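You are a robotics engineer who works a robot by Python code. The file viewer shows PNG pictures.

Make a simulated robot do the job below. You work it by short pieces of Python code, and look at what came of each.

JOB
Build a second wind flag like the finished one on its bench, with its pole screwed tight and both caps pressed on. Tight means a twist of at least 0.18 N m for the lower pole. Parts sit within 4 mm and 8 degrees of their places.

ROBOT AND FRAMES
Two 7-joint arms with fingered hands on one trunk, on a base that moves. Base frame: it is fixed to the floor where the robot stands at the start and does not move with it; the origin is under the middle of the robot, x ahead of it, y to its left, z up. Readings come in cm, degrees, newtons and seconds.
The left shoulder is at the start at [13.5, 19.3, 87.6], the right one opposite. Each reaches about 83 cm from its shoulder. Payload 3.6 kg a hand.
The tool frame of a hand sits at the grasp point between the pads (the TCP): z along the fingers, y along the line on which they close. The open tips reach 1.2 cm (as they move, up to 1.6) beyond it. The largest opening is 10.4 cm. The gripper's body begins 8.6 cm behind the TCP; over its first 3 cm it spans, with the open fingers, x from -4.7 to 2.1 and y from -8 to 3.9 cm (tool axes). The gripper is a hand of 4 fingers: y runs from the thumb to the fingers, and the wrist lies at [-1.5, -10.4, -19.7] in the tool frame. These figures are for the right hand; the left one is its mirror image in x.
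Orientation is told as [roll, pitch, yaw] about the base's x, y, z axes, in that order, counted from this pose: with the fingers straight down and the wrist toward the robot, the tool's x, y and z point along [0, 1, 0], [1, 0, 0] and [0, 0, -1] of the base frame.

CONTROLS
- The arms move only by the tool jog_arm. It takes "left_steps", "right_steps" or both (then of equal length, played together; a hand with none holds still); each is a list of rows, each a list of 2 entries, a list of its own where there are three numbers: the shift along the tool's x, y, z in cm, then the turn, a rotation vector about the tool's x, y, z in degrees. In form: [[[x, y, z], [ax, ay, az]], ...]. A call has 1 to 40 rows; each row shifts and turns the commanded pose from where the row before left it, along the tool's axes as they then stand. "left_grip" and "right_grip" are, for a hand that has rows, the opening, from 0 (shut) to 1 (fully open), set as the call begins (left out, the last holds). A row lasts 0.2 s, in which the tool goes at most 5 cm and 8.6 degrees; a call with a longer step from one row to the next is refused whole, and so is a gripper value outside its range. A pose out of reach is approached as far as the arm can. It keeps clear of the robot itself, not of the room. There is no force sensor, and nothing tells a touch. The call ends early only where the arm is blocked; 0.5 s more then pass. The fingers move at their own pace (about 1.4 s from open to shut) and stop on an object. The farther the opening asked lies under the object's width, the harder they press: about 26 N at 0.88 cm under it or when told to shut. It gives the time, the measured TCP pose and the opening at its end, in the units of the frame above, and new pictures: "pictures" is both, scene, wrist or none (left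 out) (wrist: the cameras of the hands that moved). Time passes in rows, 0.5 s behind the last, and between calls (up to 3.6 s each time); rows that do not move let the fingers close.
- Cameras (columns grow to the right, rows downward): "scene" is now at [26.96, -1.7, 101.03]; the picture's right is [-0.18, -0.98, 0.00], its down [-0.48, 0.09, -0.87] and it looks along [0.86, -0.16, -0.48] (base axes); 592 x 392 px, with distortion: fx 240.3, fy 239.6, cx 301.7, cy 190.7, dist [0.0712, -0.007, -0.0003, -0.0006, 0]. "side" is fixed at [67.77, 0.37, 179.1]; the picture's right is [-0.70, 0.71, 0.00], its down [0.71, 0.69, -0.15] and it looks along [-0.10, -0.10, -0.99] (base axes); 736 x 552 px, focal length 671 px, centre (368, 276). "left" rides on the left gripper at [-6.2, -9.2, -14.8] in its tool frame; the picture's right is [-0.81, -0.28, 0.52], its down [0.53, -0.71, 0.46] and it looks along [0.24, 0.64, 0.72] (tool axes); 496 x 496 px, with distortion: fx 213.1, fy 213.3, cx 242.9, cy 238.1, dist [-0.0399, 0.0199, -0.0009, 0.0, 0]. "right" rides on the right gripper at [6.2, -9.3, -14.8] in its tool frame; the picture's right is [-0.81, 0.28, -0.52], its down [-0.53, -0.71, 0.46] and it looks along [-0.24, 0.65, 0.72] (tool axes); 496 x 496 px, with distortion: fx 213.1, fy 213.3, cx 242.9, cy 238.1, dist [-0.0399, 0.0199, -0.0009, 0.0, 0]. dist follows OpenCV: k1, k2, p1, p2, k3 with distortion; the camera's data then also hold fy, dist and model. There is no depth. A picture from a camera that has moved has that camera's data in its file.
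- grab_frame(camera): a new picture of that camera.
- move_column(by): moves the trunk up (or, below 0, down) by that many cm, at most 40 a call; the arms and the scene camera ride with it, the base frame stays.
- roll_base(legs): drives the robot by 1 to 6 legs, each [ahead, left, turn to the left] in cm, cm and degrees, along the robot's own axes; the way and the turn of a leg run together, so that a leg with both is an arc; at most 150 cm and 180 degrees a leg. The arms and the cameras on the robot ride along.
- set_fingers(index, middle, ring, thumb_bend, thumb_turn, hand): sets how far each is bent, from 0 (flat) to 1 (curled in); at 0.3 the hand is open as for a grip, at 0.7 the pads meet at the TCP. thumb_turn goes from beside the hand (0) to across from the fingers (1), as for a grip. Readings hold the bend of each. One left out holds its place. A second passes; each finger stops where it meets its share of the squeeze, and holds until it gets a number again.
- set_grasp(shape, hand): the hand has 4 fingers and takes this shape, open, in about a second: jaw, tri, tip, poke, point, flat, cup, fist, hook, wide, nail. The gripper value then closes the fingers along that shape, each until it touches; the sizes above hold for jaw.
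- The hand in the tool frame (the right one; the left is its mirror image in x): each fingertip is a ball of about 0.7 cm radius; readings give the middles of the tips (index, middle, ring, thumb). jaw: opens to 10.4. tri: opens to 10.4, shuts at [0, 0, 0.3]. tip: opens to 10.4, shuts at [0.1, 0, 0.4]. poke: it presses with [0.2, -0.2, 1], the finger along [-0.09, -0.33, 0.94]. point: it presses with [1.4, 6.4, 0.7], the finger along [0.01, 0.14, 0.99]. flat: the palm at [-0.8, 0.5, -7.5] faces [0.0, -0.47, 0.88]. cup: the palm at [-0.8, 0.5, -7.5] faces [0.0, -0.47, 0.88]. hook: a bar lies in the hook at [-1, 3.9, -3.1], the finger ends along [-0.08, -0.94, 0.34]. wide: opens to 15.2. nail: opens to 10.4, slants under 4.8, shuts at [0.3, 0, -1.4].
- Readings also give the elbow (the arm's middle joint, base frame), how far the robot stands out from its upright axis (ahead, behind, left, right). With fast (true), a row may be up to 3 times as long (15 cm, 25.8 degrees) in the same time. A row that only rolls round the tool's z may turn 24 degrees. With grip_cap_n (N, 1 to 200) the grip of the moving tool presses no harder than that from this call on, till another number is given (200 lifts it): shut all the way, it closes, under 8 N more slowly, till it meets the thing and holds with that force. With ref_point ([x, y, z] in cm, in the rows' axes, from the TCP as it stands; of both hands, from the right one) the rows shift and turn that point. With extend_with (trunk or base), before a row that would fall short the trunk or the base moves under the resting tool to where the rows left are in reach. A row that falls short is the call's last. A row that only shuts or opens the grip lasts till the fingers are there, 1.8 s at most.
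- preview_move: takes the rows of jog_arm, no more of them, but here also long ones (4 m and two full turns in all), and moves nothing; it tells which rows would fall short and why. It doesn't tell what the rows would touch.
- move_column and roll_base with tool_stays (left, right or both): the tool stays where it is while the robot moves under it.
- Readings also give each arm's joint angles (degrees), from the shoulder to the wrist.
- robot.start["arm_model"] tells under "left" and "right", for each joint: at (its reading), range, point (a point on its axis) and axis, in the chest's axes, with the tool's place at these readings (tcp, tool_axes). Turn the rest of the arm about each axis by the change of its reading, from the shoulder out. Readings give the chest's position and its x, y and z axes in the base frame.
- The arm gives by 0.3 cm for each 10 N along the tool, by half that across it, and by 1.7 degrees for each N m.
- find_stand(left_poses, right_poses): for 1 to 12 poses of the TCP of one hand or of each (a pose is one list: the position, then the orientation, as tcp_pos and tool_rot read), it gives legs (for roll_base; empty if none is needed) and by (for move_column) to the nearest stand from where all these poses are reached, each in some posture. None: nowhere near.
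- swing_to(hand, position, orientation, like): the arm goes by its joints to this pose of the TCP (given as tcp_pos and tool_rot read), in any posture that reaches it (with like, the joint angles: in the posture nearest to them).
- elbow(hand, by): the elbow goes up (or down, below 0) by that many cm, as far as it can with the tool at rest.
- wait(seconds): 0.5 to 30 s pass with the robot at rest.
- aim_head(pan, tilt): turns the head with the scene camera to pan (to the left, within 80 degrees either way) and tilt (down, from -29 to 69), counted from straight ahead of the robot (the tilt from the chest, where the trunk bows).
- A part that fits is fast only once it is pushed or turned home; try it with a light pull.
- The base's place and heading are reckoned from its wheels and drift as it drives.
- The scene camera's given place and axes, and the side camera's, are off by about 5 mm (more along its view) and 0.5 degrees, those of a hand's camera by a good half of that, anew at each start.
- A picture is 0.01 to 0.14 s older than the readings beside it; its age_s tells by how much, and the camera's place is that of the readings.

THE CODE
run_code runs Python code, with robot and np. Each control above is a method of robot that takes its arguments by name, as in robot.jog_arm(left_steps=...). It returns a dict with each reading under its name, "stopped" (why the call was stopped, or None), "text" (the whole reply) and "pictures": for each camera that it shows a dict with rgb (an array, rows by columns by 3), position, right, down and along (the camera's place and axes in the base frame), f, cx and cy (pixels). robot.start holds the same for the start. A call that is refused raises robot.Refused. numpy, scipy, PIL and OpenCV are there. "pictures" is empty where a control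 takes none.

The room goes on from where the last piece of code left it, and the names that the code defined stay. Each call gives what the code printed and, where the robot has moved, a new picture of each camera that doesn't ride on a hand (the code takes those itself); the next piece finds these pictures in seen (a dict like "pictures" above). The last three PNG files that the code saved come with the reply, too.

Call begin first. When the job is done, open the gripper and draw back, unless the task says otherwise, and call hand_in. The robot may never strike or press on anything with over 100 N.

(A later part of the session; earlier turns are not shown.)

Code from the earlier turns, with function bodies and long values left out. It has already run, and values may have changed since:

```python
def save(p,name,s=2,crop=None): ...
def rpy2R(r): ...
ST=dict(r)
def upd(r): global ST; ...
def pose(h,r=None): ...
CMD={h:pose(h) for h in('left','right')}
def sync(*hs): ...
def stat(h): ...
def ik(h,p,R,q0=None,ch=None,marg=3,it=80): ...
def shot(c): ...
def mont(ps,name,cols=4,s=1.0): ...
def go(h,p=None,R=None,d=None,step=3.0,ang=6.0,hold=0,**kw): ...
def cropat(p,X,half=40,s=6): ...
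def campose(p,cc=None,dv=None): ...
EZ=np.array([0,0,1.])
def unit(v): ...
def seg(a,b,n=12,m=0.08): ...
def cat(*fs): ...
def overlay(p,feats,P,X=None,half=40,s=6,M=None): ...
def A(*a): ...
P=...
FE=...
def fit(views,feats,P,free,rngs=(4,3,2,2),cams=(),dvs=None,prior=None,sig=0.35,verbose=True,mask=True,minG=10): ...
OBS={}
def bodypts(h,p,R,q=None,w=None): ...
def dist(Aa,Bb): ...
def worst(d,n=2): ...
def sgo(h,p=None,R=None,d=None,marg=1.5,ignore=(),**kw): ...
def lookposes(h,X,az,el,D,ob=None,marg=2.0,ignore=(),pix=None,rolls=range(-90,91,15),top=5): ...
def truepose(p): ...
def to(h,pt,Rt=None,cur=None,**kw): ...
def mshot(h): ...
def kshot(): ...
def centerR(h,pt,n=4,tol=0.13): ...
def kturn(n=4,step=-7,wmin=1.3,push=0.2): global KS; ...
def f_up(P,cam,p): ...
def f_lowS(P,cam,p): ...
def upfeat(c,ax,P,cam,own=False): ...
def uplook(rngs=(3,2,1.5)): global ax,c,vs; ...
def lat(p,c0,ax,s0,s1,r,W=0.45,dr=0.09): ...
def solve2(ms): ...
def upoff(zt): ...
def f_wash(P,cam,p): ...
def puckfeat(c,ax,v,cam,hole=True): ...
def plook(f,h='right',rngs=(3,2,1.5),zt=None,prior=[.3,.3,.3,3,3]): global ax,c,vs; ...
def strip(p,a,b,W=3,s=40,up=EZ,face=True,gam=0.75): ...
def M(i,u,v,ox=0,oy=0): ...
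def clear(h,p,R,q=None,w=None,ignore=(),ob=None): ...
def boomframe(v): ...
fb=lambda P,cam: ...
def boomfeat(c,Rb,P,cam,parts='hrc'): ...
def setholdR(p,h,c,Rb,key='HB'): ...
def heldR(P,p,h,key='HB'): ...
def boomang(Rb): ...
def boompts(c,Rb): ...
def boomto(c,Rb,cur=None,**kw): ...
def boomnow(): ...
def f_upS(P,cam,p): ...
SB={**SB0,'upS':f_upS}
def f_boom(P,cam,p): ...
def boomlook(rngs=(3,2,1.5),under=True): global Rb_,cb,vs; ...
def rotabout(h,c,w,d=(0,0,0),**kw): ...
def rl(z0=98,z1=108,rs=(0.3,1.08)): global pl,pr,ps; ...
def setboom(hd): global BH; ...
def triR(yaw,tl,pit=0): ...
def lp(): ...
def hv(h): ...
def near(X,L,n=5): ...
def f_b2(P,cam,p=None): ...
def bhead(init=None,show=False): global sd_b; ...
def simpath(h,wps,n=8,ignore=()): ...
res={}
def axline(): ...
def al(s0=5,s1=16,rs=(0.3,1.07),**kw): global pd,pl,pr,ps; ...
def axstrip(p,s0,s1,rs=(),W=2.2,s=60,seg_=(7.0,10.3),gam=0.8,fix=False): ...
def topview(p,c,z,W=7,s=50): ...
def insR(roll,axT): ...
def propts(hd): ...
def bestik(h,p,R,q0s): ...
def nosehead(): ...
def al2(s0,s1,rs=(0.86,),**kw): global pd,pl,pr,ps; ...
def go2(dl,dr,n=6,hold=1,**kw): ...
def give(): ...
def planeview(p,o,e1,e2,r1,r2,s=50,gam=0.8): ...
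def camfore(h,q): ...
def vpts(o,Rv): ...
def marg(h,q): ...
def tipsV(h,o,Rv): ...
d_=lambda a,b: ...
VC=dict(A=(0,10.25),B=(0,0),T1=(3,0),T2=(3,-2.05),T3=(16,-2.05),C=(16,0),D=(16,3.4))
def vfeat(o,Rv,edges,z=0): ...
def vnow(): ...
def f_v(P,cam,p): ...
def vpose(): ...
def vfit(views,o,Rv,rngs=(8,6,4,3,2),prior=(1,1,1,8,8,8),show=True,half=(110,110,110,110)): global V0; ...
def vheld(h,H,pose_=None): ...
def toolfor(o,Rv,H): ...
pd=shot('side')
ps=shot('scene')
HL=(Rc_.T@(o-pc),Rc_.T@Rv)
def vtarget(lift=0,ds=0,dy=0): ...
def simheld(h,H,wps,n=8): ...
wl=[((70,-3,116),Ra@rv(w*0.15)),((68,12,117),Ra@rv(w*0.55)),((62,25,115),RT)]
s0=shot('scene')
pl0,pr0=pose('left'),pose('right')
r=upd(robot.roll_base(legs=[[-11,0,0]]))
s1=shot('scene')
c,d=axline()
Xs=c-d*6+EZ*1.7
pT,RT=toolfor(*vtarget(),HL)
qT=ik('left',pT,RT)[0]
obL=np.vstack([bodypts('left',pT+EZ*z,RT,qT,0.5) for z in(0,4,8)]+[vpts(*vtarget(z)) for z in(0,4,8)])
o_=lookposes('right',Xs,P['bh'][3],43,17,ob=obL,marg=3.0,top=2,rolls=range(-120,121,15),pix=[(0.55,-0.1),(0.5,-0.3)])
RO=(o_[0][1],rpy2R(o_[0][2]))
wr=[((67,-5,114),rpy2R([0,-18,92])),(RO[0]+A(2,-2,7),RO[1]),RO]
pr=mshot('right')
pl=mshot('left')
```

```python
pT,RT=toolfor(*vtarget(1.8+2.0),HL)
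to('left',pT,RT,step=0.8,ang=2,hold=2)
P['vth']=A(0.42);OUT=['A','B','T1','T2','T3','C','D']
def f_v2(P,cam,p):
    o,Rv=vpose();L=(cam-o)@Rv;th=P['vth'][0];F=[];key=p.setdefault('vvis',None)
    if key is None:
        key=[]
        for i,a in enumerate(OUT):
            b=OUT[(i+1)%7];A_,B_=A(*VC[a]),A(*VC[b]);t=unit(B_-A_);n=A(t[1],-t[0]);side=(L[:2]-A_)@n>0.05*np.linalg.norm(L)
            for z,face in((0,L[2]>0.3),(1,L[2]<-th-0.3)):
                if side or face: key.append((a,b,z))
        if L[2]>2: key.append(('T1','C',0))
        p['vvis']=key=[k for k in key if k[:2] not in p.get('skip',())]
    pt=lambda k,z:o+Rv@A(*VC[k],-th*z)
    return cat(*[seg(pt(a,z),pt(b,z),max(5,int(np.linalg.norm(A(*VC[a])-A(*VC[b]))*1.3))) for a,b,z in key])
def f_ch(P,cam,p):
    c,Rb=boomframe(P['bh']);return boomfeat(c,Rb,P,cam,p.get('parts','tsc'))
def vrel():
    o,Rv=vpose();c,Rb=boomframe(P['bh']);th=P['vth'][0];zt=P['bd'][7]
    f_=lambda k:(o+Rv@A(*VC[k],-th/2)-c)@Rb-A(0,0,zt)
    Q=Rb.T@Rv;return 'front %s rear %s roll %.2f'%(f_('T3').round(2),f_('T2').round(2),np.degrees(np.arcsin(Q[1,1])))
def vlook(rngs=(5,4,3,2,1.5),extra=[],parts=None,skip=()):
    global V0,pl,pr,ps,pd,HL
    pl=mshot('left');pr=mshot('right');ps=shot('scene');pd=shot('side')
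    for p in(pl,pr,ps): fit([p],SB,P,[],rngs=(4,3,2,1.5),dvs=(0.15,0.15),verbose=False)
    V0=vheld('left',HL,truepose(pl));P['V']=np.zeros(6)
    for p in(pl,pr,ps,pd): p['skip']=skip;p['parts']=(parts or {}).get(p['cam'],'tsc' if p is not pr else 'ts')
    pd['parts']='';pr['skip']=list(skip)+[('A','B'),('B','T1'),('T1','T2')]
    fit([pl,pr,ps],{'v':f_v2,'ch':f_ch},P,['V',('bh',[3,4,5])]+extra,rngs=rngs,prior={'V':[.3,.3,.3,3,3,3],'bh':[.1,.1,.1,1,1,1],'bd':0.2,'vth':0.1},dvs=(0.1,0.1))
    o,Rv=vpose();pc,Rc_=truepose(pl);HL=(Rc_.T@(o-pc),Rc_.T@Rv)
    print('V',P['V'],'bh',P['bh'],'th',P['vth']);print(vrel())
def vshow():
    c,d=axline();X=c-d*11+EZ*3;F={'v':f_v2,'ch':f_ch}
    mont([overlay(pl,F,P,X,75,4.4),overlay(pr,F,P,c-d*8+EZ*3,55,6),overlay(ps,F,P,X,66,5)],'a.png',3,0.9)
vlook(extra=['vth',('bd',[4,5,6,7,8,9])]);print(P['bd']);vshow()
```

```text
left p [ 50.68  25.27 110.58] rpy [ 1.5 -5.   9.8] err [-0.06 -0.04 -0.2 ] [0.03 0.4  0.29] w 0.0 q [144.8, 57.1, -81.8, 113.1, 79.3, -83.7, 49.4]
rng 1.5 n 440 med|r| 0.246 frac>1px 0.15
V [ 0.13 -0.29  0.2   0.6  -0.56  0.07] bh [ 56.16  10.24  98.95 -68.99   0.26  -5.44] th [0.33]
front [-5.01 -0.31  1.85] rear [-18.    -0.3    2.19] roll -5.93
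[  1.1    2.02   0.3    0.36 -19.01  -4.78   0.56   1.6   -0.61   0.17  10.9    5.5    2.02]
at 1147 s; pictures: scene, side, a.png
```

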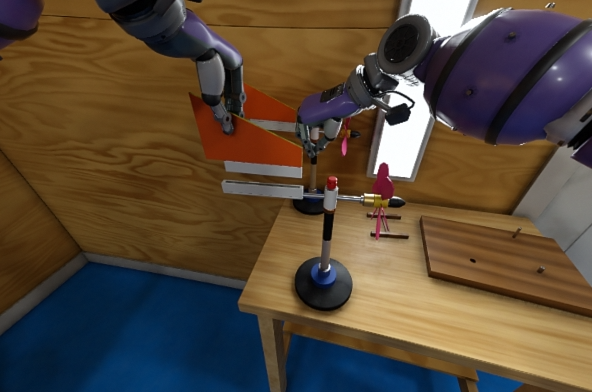

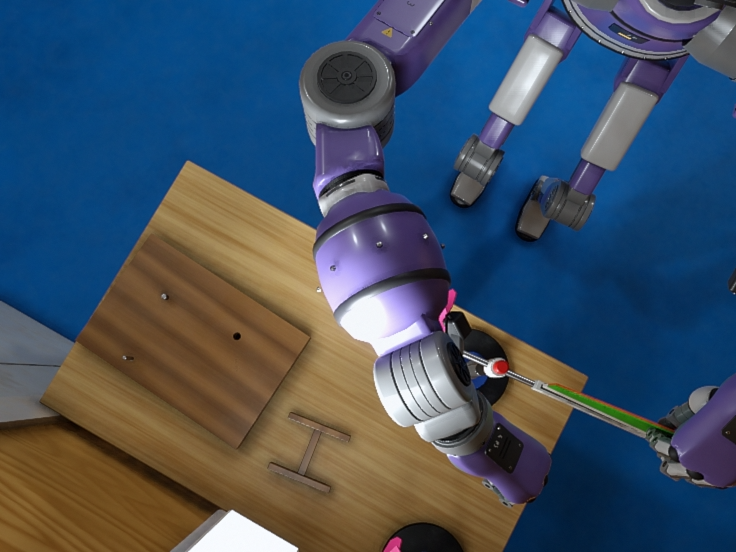

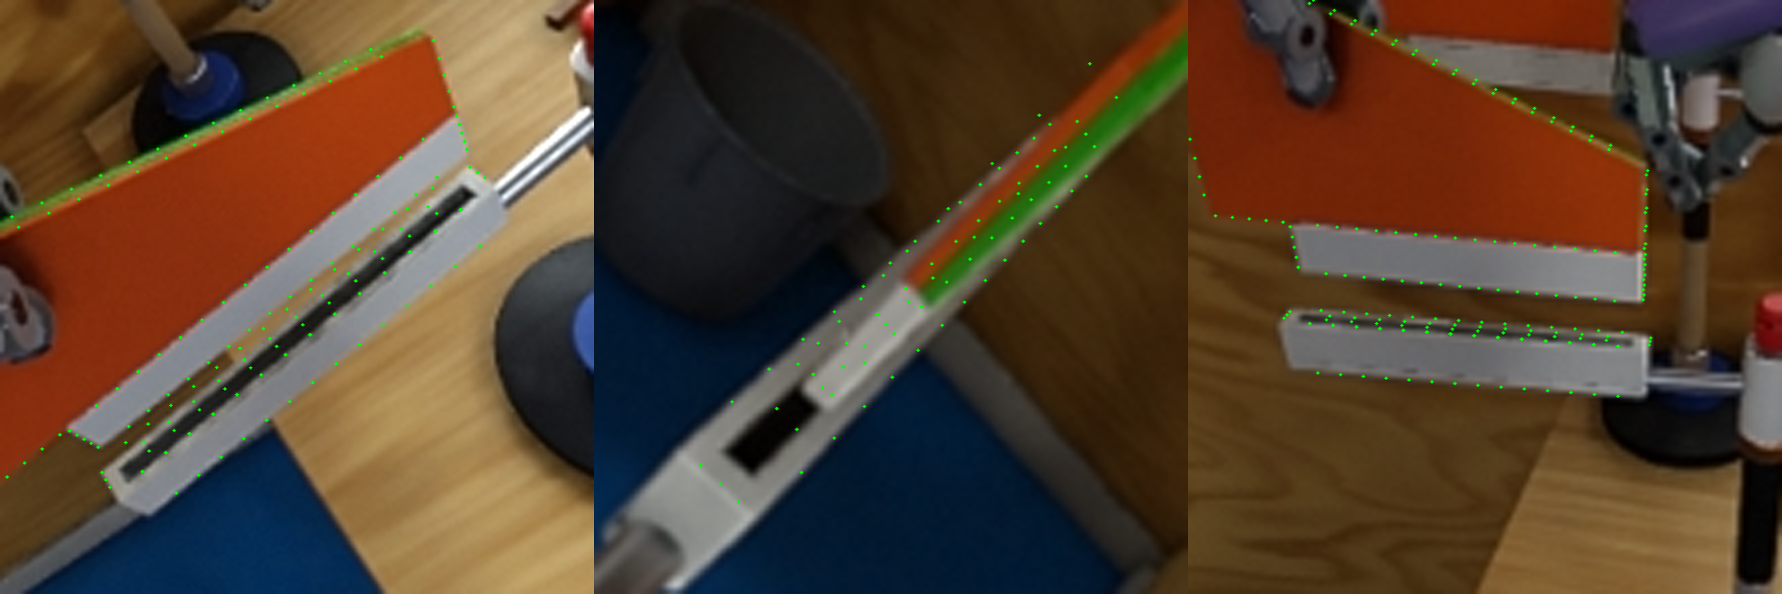

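```python
import inspect
print(P['bh'],P['bd'],P.get('vth'),VC, HL)
stat('left');stat('right')
```

```text
[ 56.16  10.24  98.95 -68.99   0.26  -5.44] [  1.1    2.02   0.3    0.36 -19.01  -4.78   0.56   1.6   -0.61   0.17  10.9    5.5    2.02] [0.33] {'A': (0, 10.25), 'B': (0, 0), 'T1': (3, 0), 'T2': (3, -2.05), 'T3': (16, -2.05), 'C': (16, 0), 'D': (16, 3.4)} (array([ 4.64, -1.66,  5.92]), array([[-0.98,  0.  , -0.19],
       [ 0.19,  0.08, -0.98],
       [ 0.01, -1.  , -0.08]]))
left p [ 50.68  25.27 110.58] rpy [ 1.5 -5.   9.8] err [-0.06 -0.04 -0.2 ] [0.03 0.4  0.29] w 0.0 q [144.8, 57.1, -81.8, 113.1, 79.3, -83.7, 49.4]
right p [ 65.03  18.08 101.97] rpy [-19.2  -8.6 108.8] err [0.17 0.18 0.05] [-0.07  0.11 -0.19] w 0.01 q [128.5, 14.2, -84.1, 61.7, -66.3, 54.9, 125.5]
at 1147 s; pictures: none, as the robot has not moved
```

```python
P['bh'][5]=0; P['bd'][6:10]=[0.6,1.5,-0.55,0.22]; P['vth'][0]=0.4
pl=mshot('left');pr=mshot('right');ps=shot('scene');pd=shot('side')
for p in(pl,pr,ps): fit([p],SB,P,[],rngs=(4,3,2,1.5),dvs=(0.15,0.15),verbose=False)
mont([pl,pr,ps,pd],'a.png',2,1.3)
c,d=axline();sd=np.cross(EZ,d)
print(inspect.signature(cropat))
save(cropat(pr,c-d*8+EZ*3,60,8),'b.png',1)
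print(campose(pr)[0],(campose(pr)[0]-c)@np.c_[d,sd,EZ],(campose(pl)[0]-c)@np.c_[d,sd,EZ],(campose(ps)[0]-c)@np.c_[d,sd,EZ])
```

```text
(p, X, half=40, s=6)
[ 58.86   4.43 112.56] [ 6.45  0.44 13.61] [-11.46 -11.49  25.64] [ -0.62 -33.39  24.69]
at 1147 s; pictures: a.png, b.png
```

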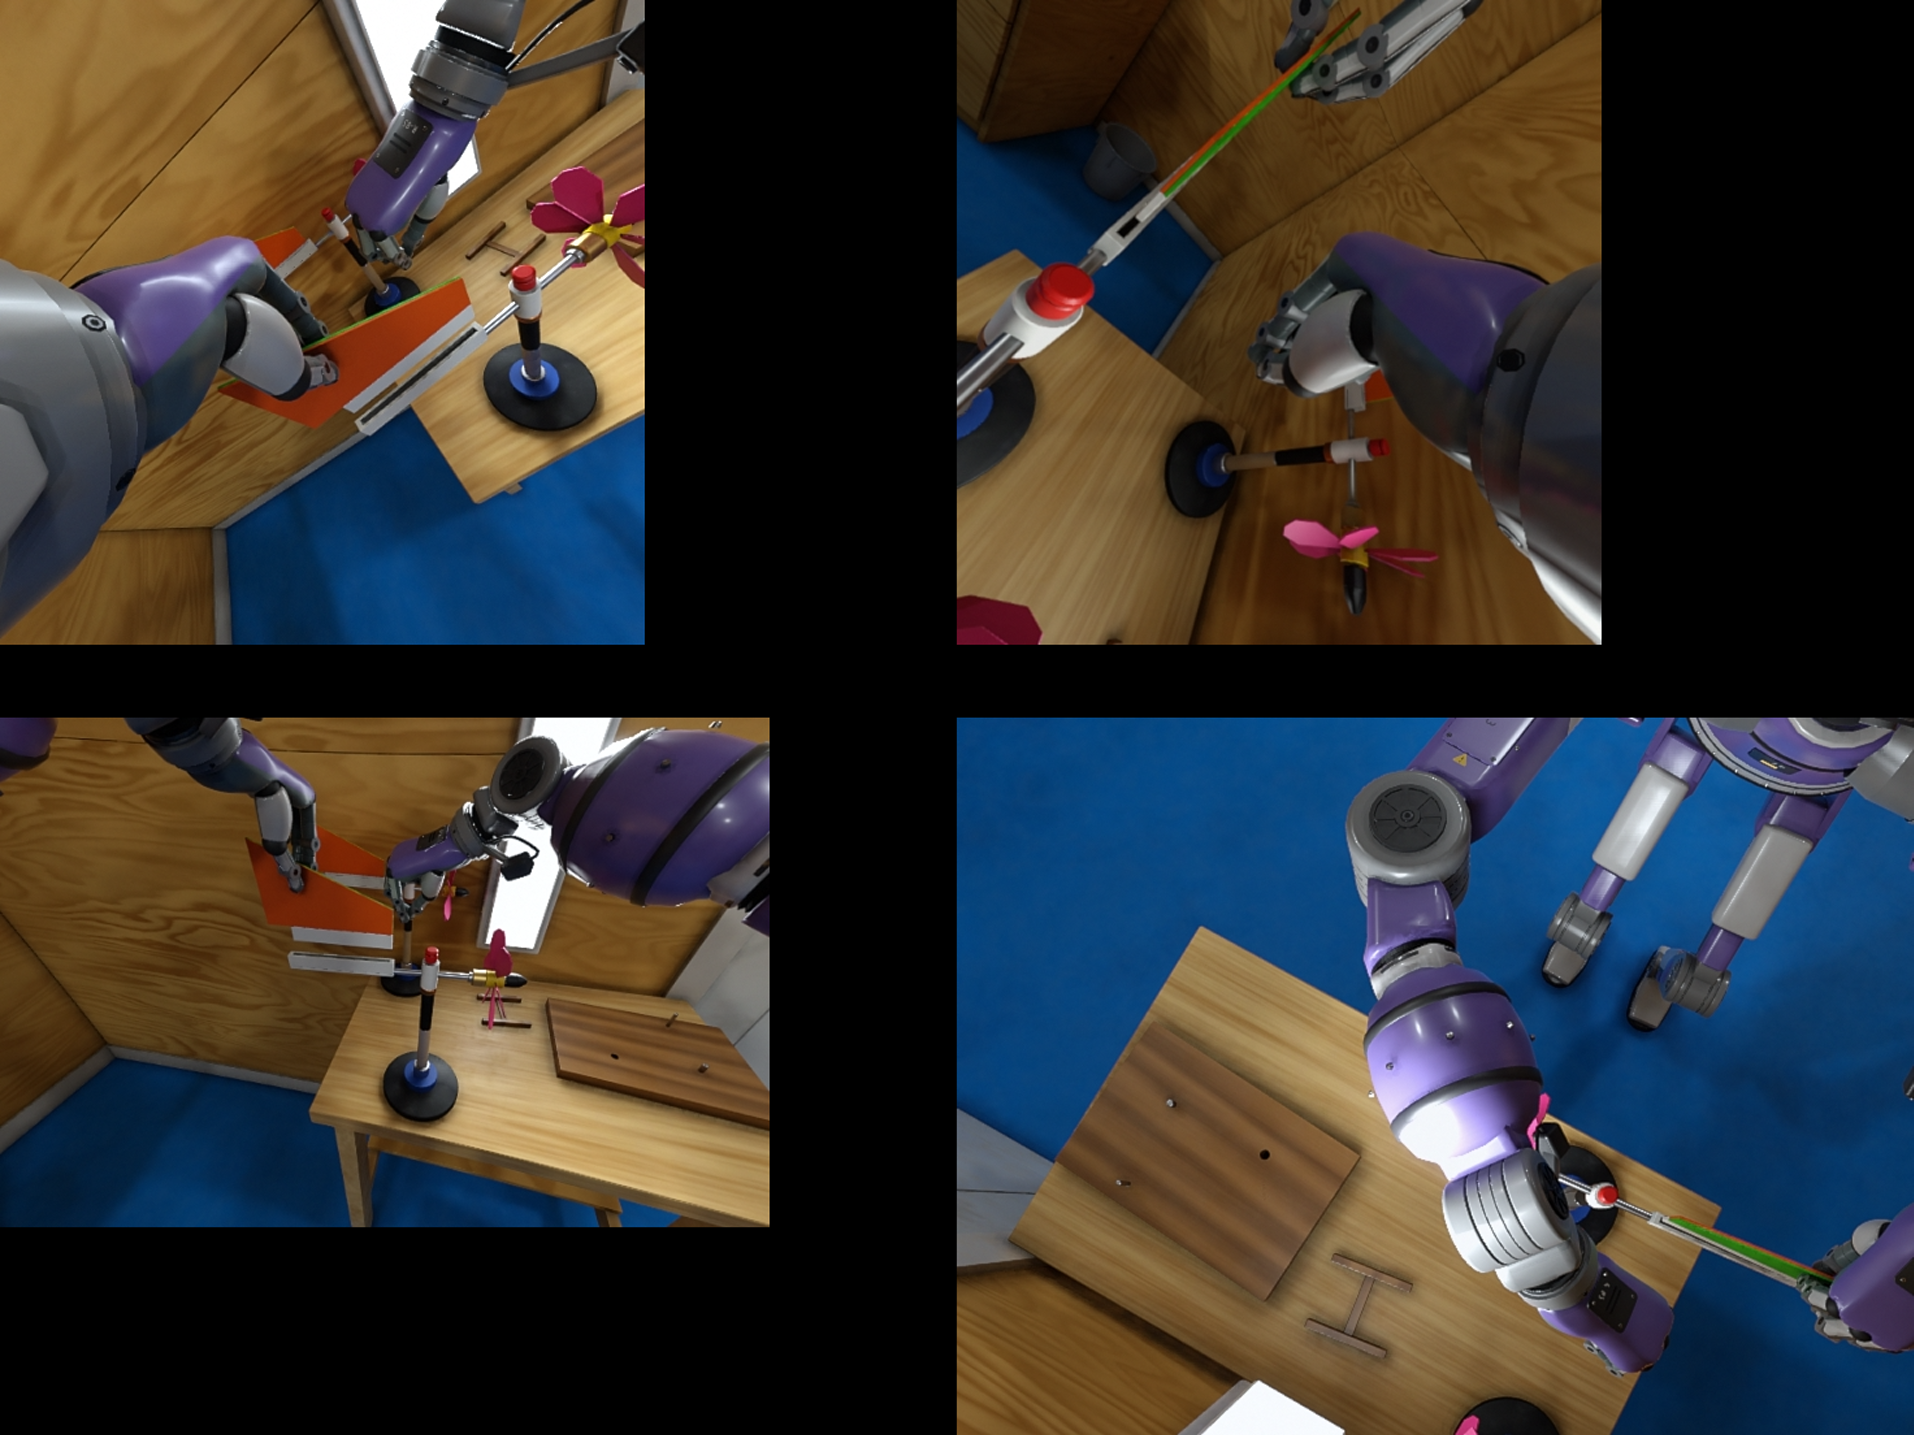

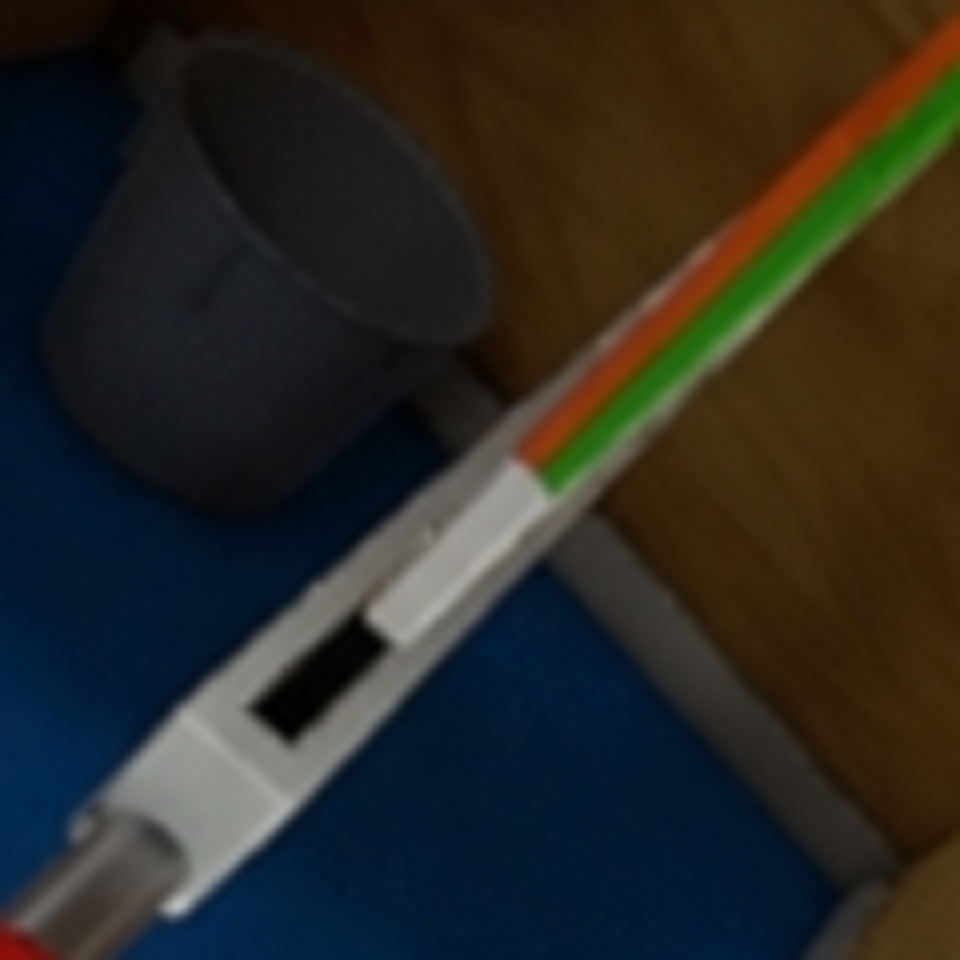

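```python
def vviews(name='a.png'):
    global pl,pr,ps,pd
    pl=mshot('left');pr=mshot('right');ps=shot('scene');pd=shot('side')
    for p in(pl,pr,ps): fit([p],SB,P,[],rngs=(4,3,2,1.5),dvs=(0.15,0.15),verbose=False)
    c,d=axline();sd=np.cross(EZ,d)
    a=planeview(pr,c+EZ*1.5,d,sd,(-24,-3),(-1.5,1.5),80)
    b=planeview(pl,c-sd*0.2,d,EZ,(-24,-3),(-1,6),80)
    e=planeview(ps,c-sd*0.2,d,EZ,(-24,-3),(-1,6),80)
    save(np.vstack([a,b,e]),name,1)
vviews()
```

```text
at 1147 s; pictures: a.png
```

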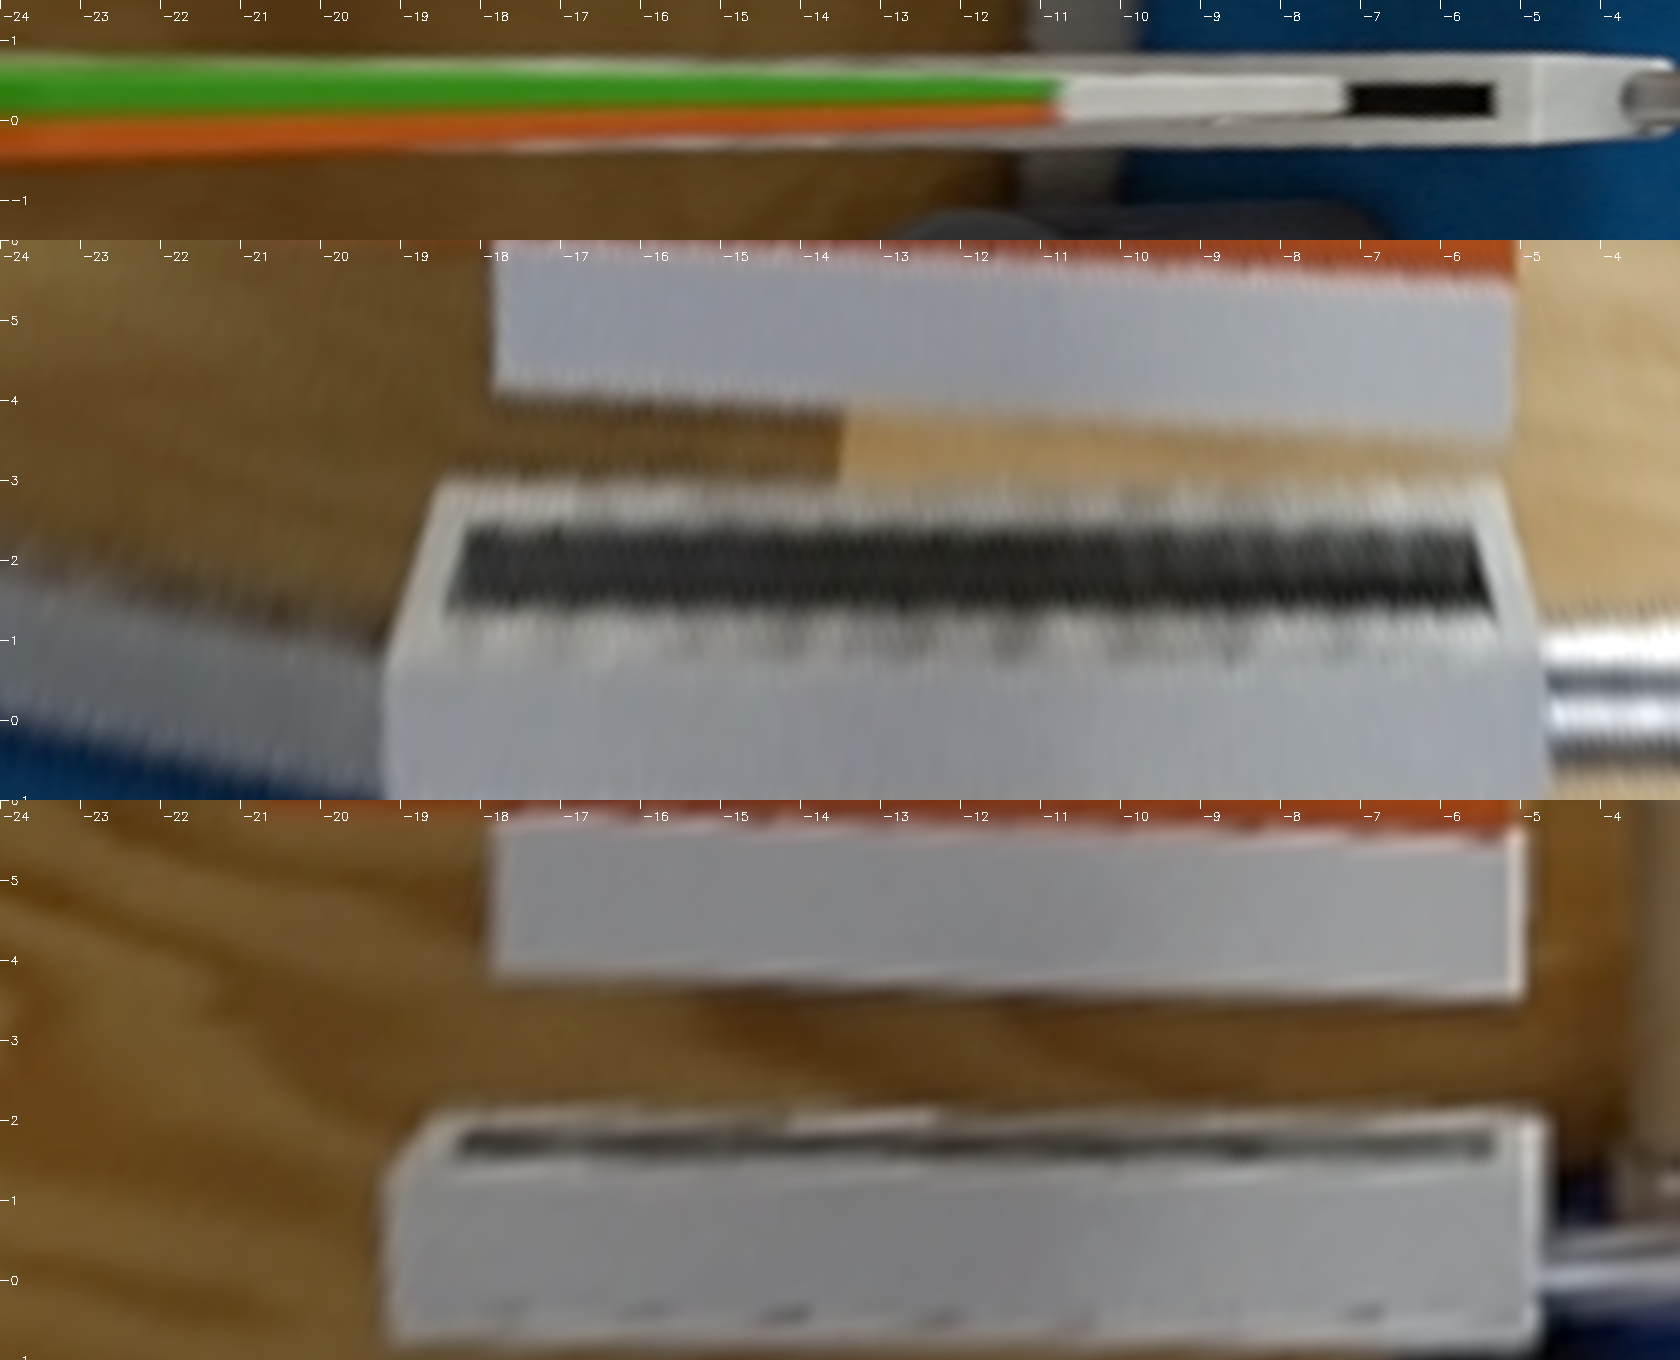

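```python
def vedge(lift=1.95,s0=-5.05,name='b.png'):
    c,d=axline();sd=np.cross(EZ,d)
    T3=c+d*s0+EZ*(1.5+lift);D=T3+EZ*5.45;Aa=D-d*16+EZ*(6.85+0.15)
    e=unit(Aa-D)
    a=planeview(pr,T3,EZ,sd,(-1,19),(-1.2,1.2),80)
    b=planeview(pr,D,e,sd,(-1,19),(-1.2,1.2),80)
    g=planeview(pr,c+EZ*1.5,-d,sd,(3,23),(-1.2,1.2),80)
    h=planeview(pl,D,e,sd,(-1,19),(-1.2,1.2),80)
    k=planeview(pd,D,e,sd,(-1,19),(-1.2,1.2),80)
    im=np.vstack([a,b,g,h,k])
    for j in range(5):
        for y in(-0.5,0,0.5): im[int(j*192+(1.2-y)*80),::8]=(0,255,255)
    save(im,name,1)
vedge()
print((campose(pd)[0]-c)@np.c_[d,sd,EZ])
```

```text
[13.46  7.58 80.3 ]
at 1147 s; pictures: b.png
```

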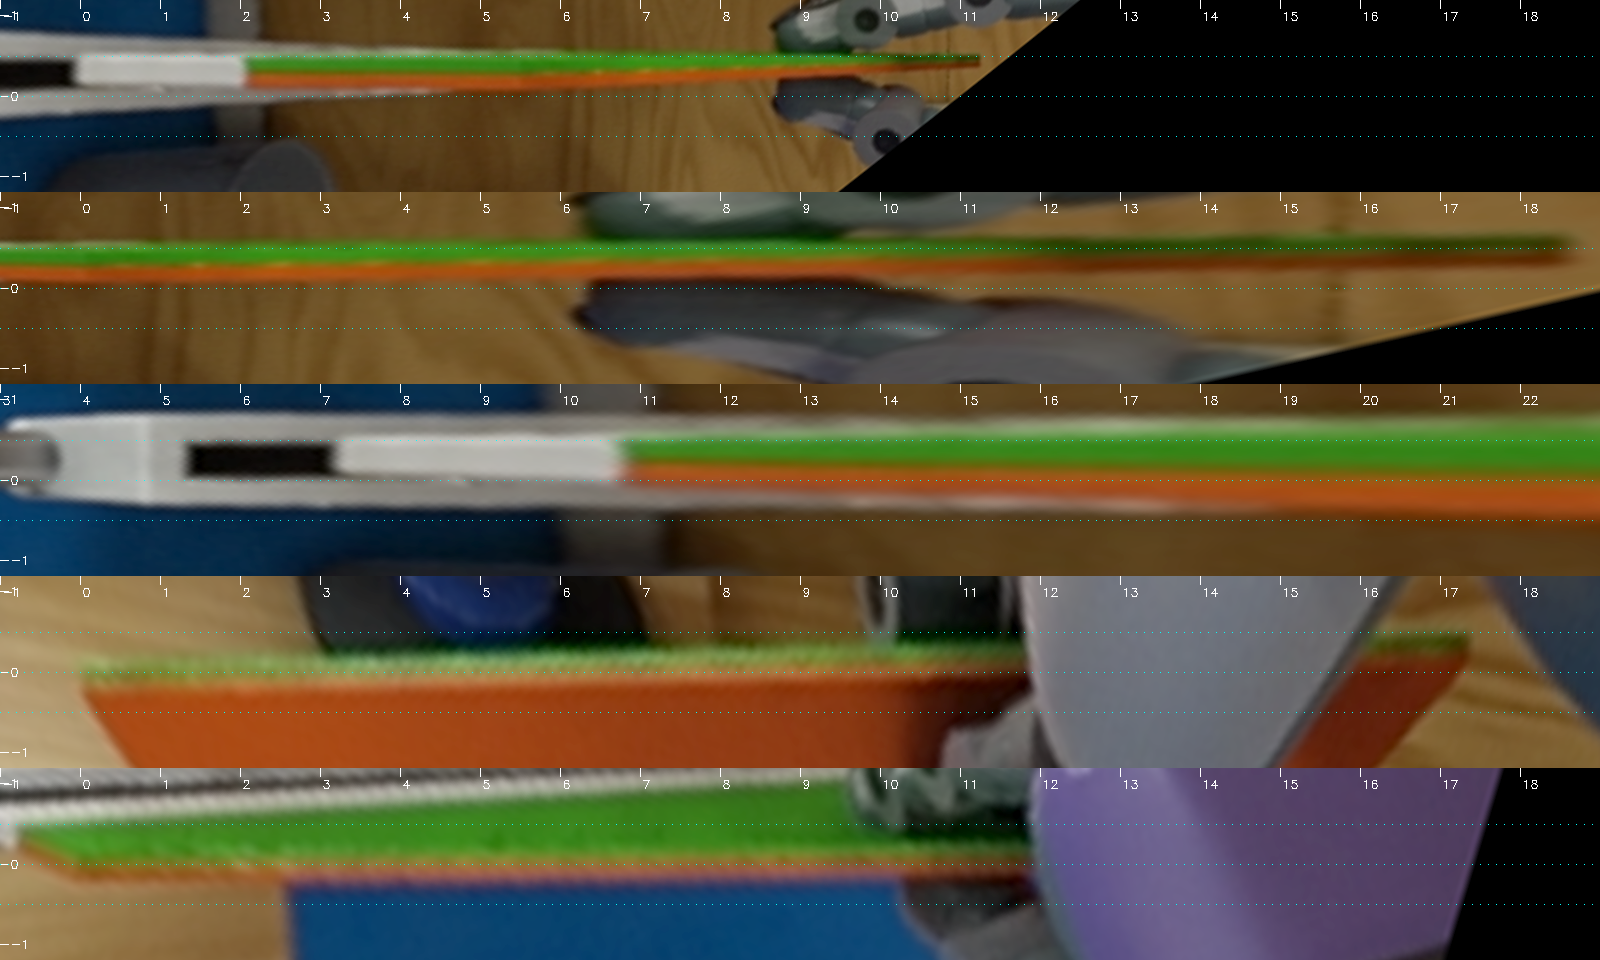

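```python
c,d=axline();sd=np.cross(EZ,d)
T3=c+d*-5.05+EZ*(1.5+1.95)+sd*0.07
p0,R0=CMD['left'];T3t=R0.T@(T3-p0)
from scipy.spatial.transform import Rotation as Rot_
def vmove(ds=0,dy=0,dz=0,yaw=0,pitch=0,roll=0,piv=0,**kw):
    # piv: distance of the pivot behind the tab's front-bottom corner
    p0,R0=CMD['left'];c,d=axline();sd=np.cross(EZ,d)
    pv=p0+R0@T3t-d*piv
    Q=Rot_.from_rotvec(np.radians(EZ*yaw+sd*pitch+d*roll)).as_matrix()
    kw.setdefault('step',0.4);kw.setdefault('ang',1.0);kw.setdefault('hold',1)
    r=go('left',pv+Q@(p0-pv)+d*ds+sd*dy+EZ*dz,Q@R0,**kw)
    p1,R1=pose('left');pc,Rc=CMD['left']
    print('corner cmd',((pc+Rc@T3t-c)@np.c_[d,sd,EZ]-A(0,0,1.5)).round(2),'meas',((p1+R1@T3t-c)@np.c_[d,sd,EZ]-A(0,0,1.5)).round(2))
    return r
vmove(ds=-0.6,dy=-0.07,dz=-1.35,yaw=0.85,pitch=1.3)
vviews();vedge(0.6,-5.65)
```

```text
left p [ 50.62  25.54 109.51] rpy [ 2.2 -5.  10.2] err [ 0.24 -0.07 -0.16] [ 1.51 -5.34  9.38] w 0.0 q [143.9, 58.0, -82.3, 114.7, 77.9, -83.7, 50.1]
corner cmd [-5.64  0.    0.57] meas [-5.61  2.79  0.62]
at 1148 s; pictures: scene, side, a.png, b.png
```

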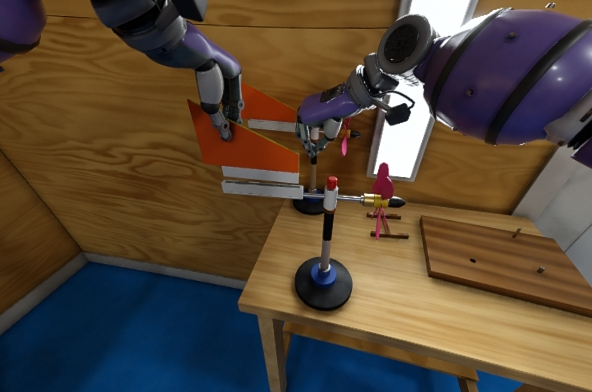

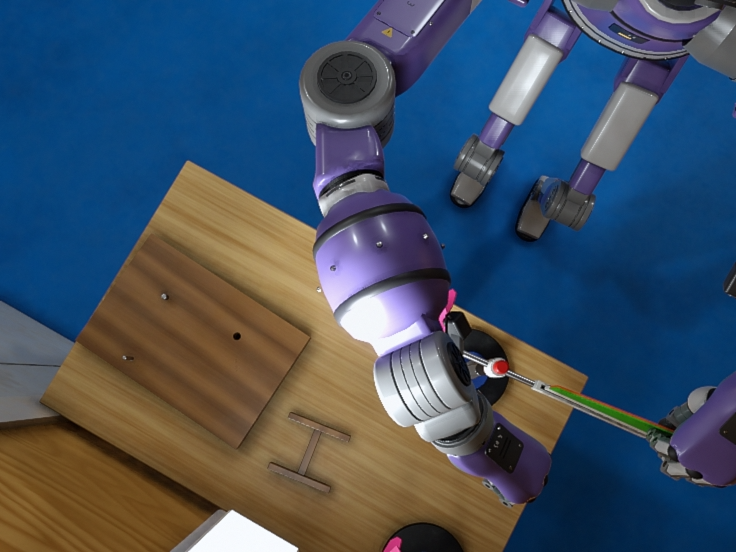

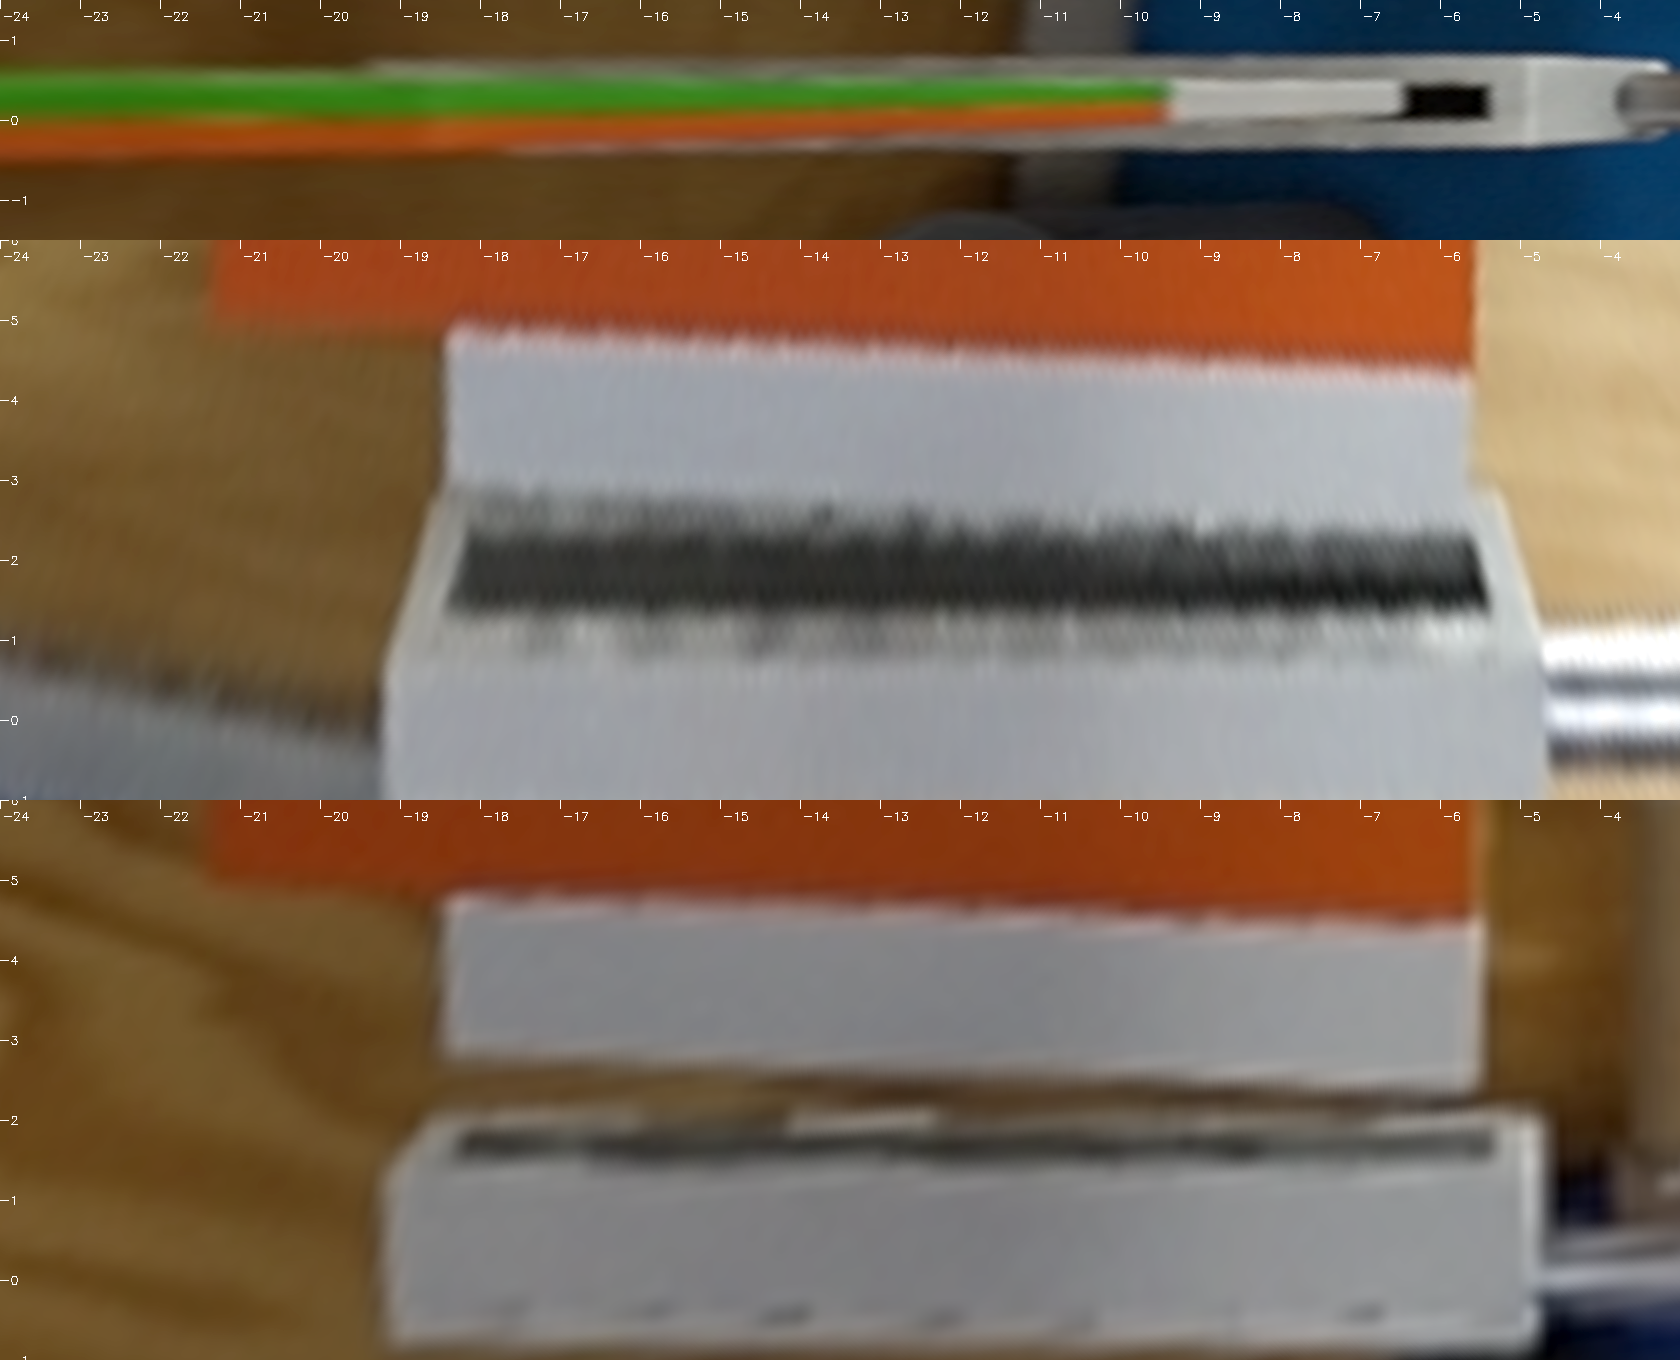

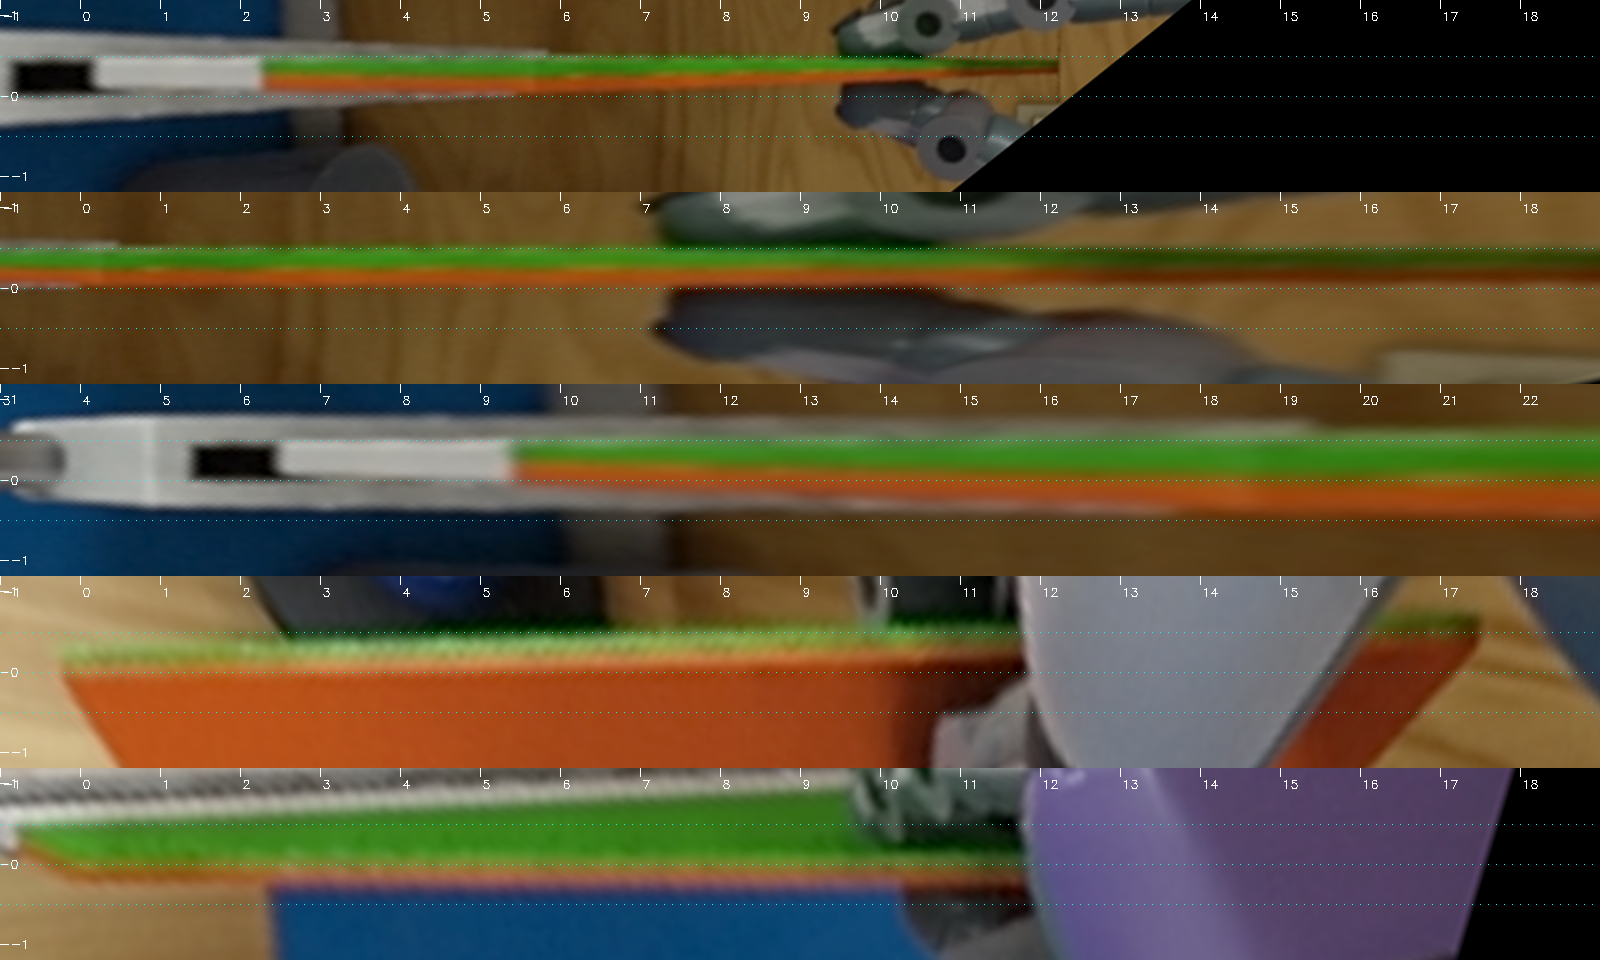

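```python
R0=np.array([[0,1,0],[1,0,0],[0,0,-1]],float).T
stat('left');stat('right')
import types
gl=set()
for k,v in list(globals().items()):
    if isinstance(v,types.FunctionType):
        for nm in('p0','T3','Rot_','c','d','sd','a','b','e','f','p'):
            if nm in v.__code__.co_names: gl.add((k,nm))
print(gl)
```

```text
left p [ 50.62  25.54 109.51] rpy [ 2.2 -5.  10.2] err [ 0.24 -0.07 -0.16] [-0.5   0.05 -0.09] w 0.0 q [143.9, 58.0, -82.3, 114.7, 77.9, -83.7, 50.1]
right p [ 65.03  18.07 101.97] rpy [-19.2  -8.6 108.8] err [0.17 0.17 0.05] [-0.07  0.11 -0.19] w 0.01 q [128.5, 14.2, -84.1, 61.7, -66.3, 54.9, 125.5]
{('lowlook', 'c'), ('D0', 'sd'), ('give', 'd'), ('vmove', 'Rot_'), ('plook', 'c'), ('ringlook', 'c'), ('insR', 'd'), ('uplook', 'c')}
at 1148 s; pictures: none, as the robot has not moved
```

```python
vmove(ds=0.06,dy=-0.03,dz=-0.55,step=0.3)
vviews('c.png')
vmove(dz=-0.45,step=0.15)
vviews()
```

```text
left p [ 50.47  25.53 109.1 ] rpy [ 2.2 -5.  10.2] err [ 0.1  -0.01 -0.02] [-0.5   0.05 -0.09] w 0.0 q [143.4, 58.3, -82.4, 115.5, 77.3, -83.3, 50.7]
corner cmd [-5.58 -0.03  0.02] meas [-5.47  0.01  0.09]
left p [ 50.52  25.46 108.71] rpy [ 2.2 -5.  10.2] err [ 0.15 -0.08  0.04] [-0.5   0.05 -0.09] w 0.0 q [142.8, 58.5, -82.6, 115.8, 76.8, -82.9, 50.9]
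corner cmd [-5.58 -0.03 -0.43] meas [-5.39  0.03 -0.3 ]
at 1150 s; pictures: scene, side, c.png, a.png
```

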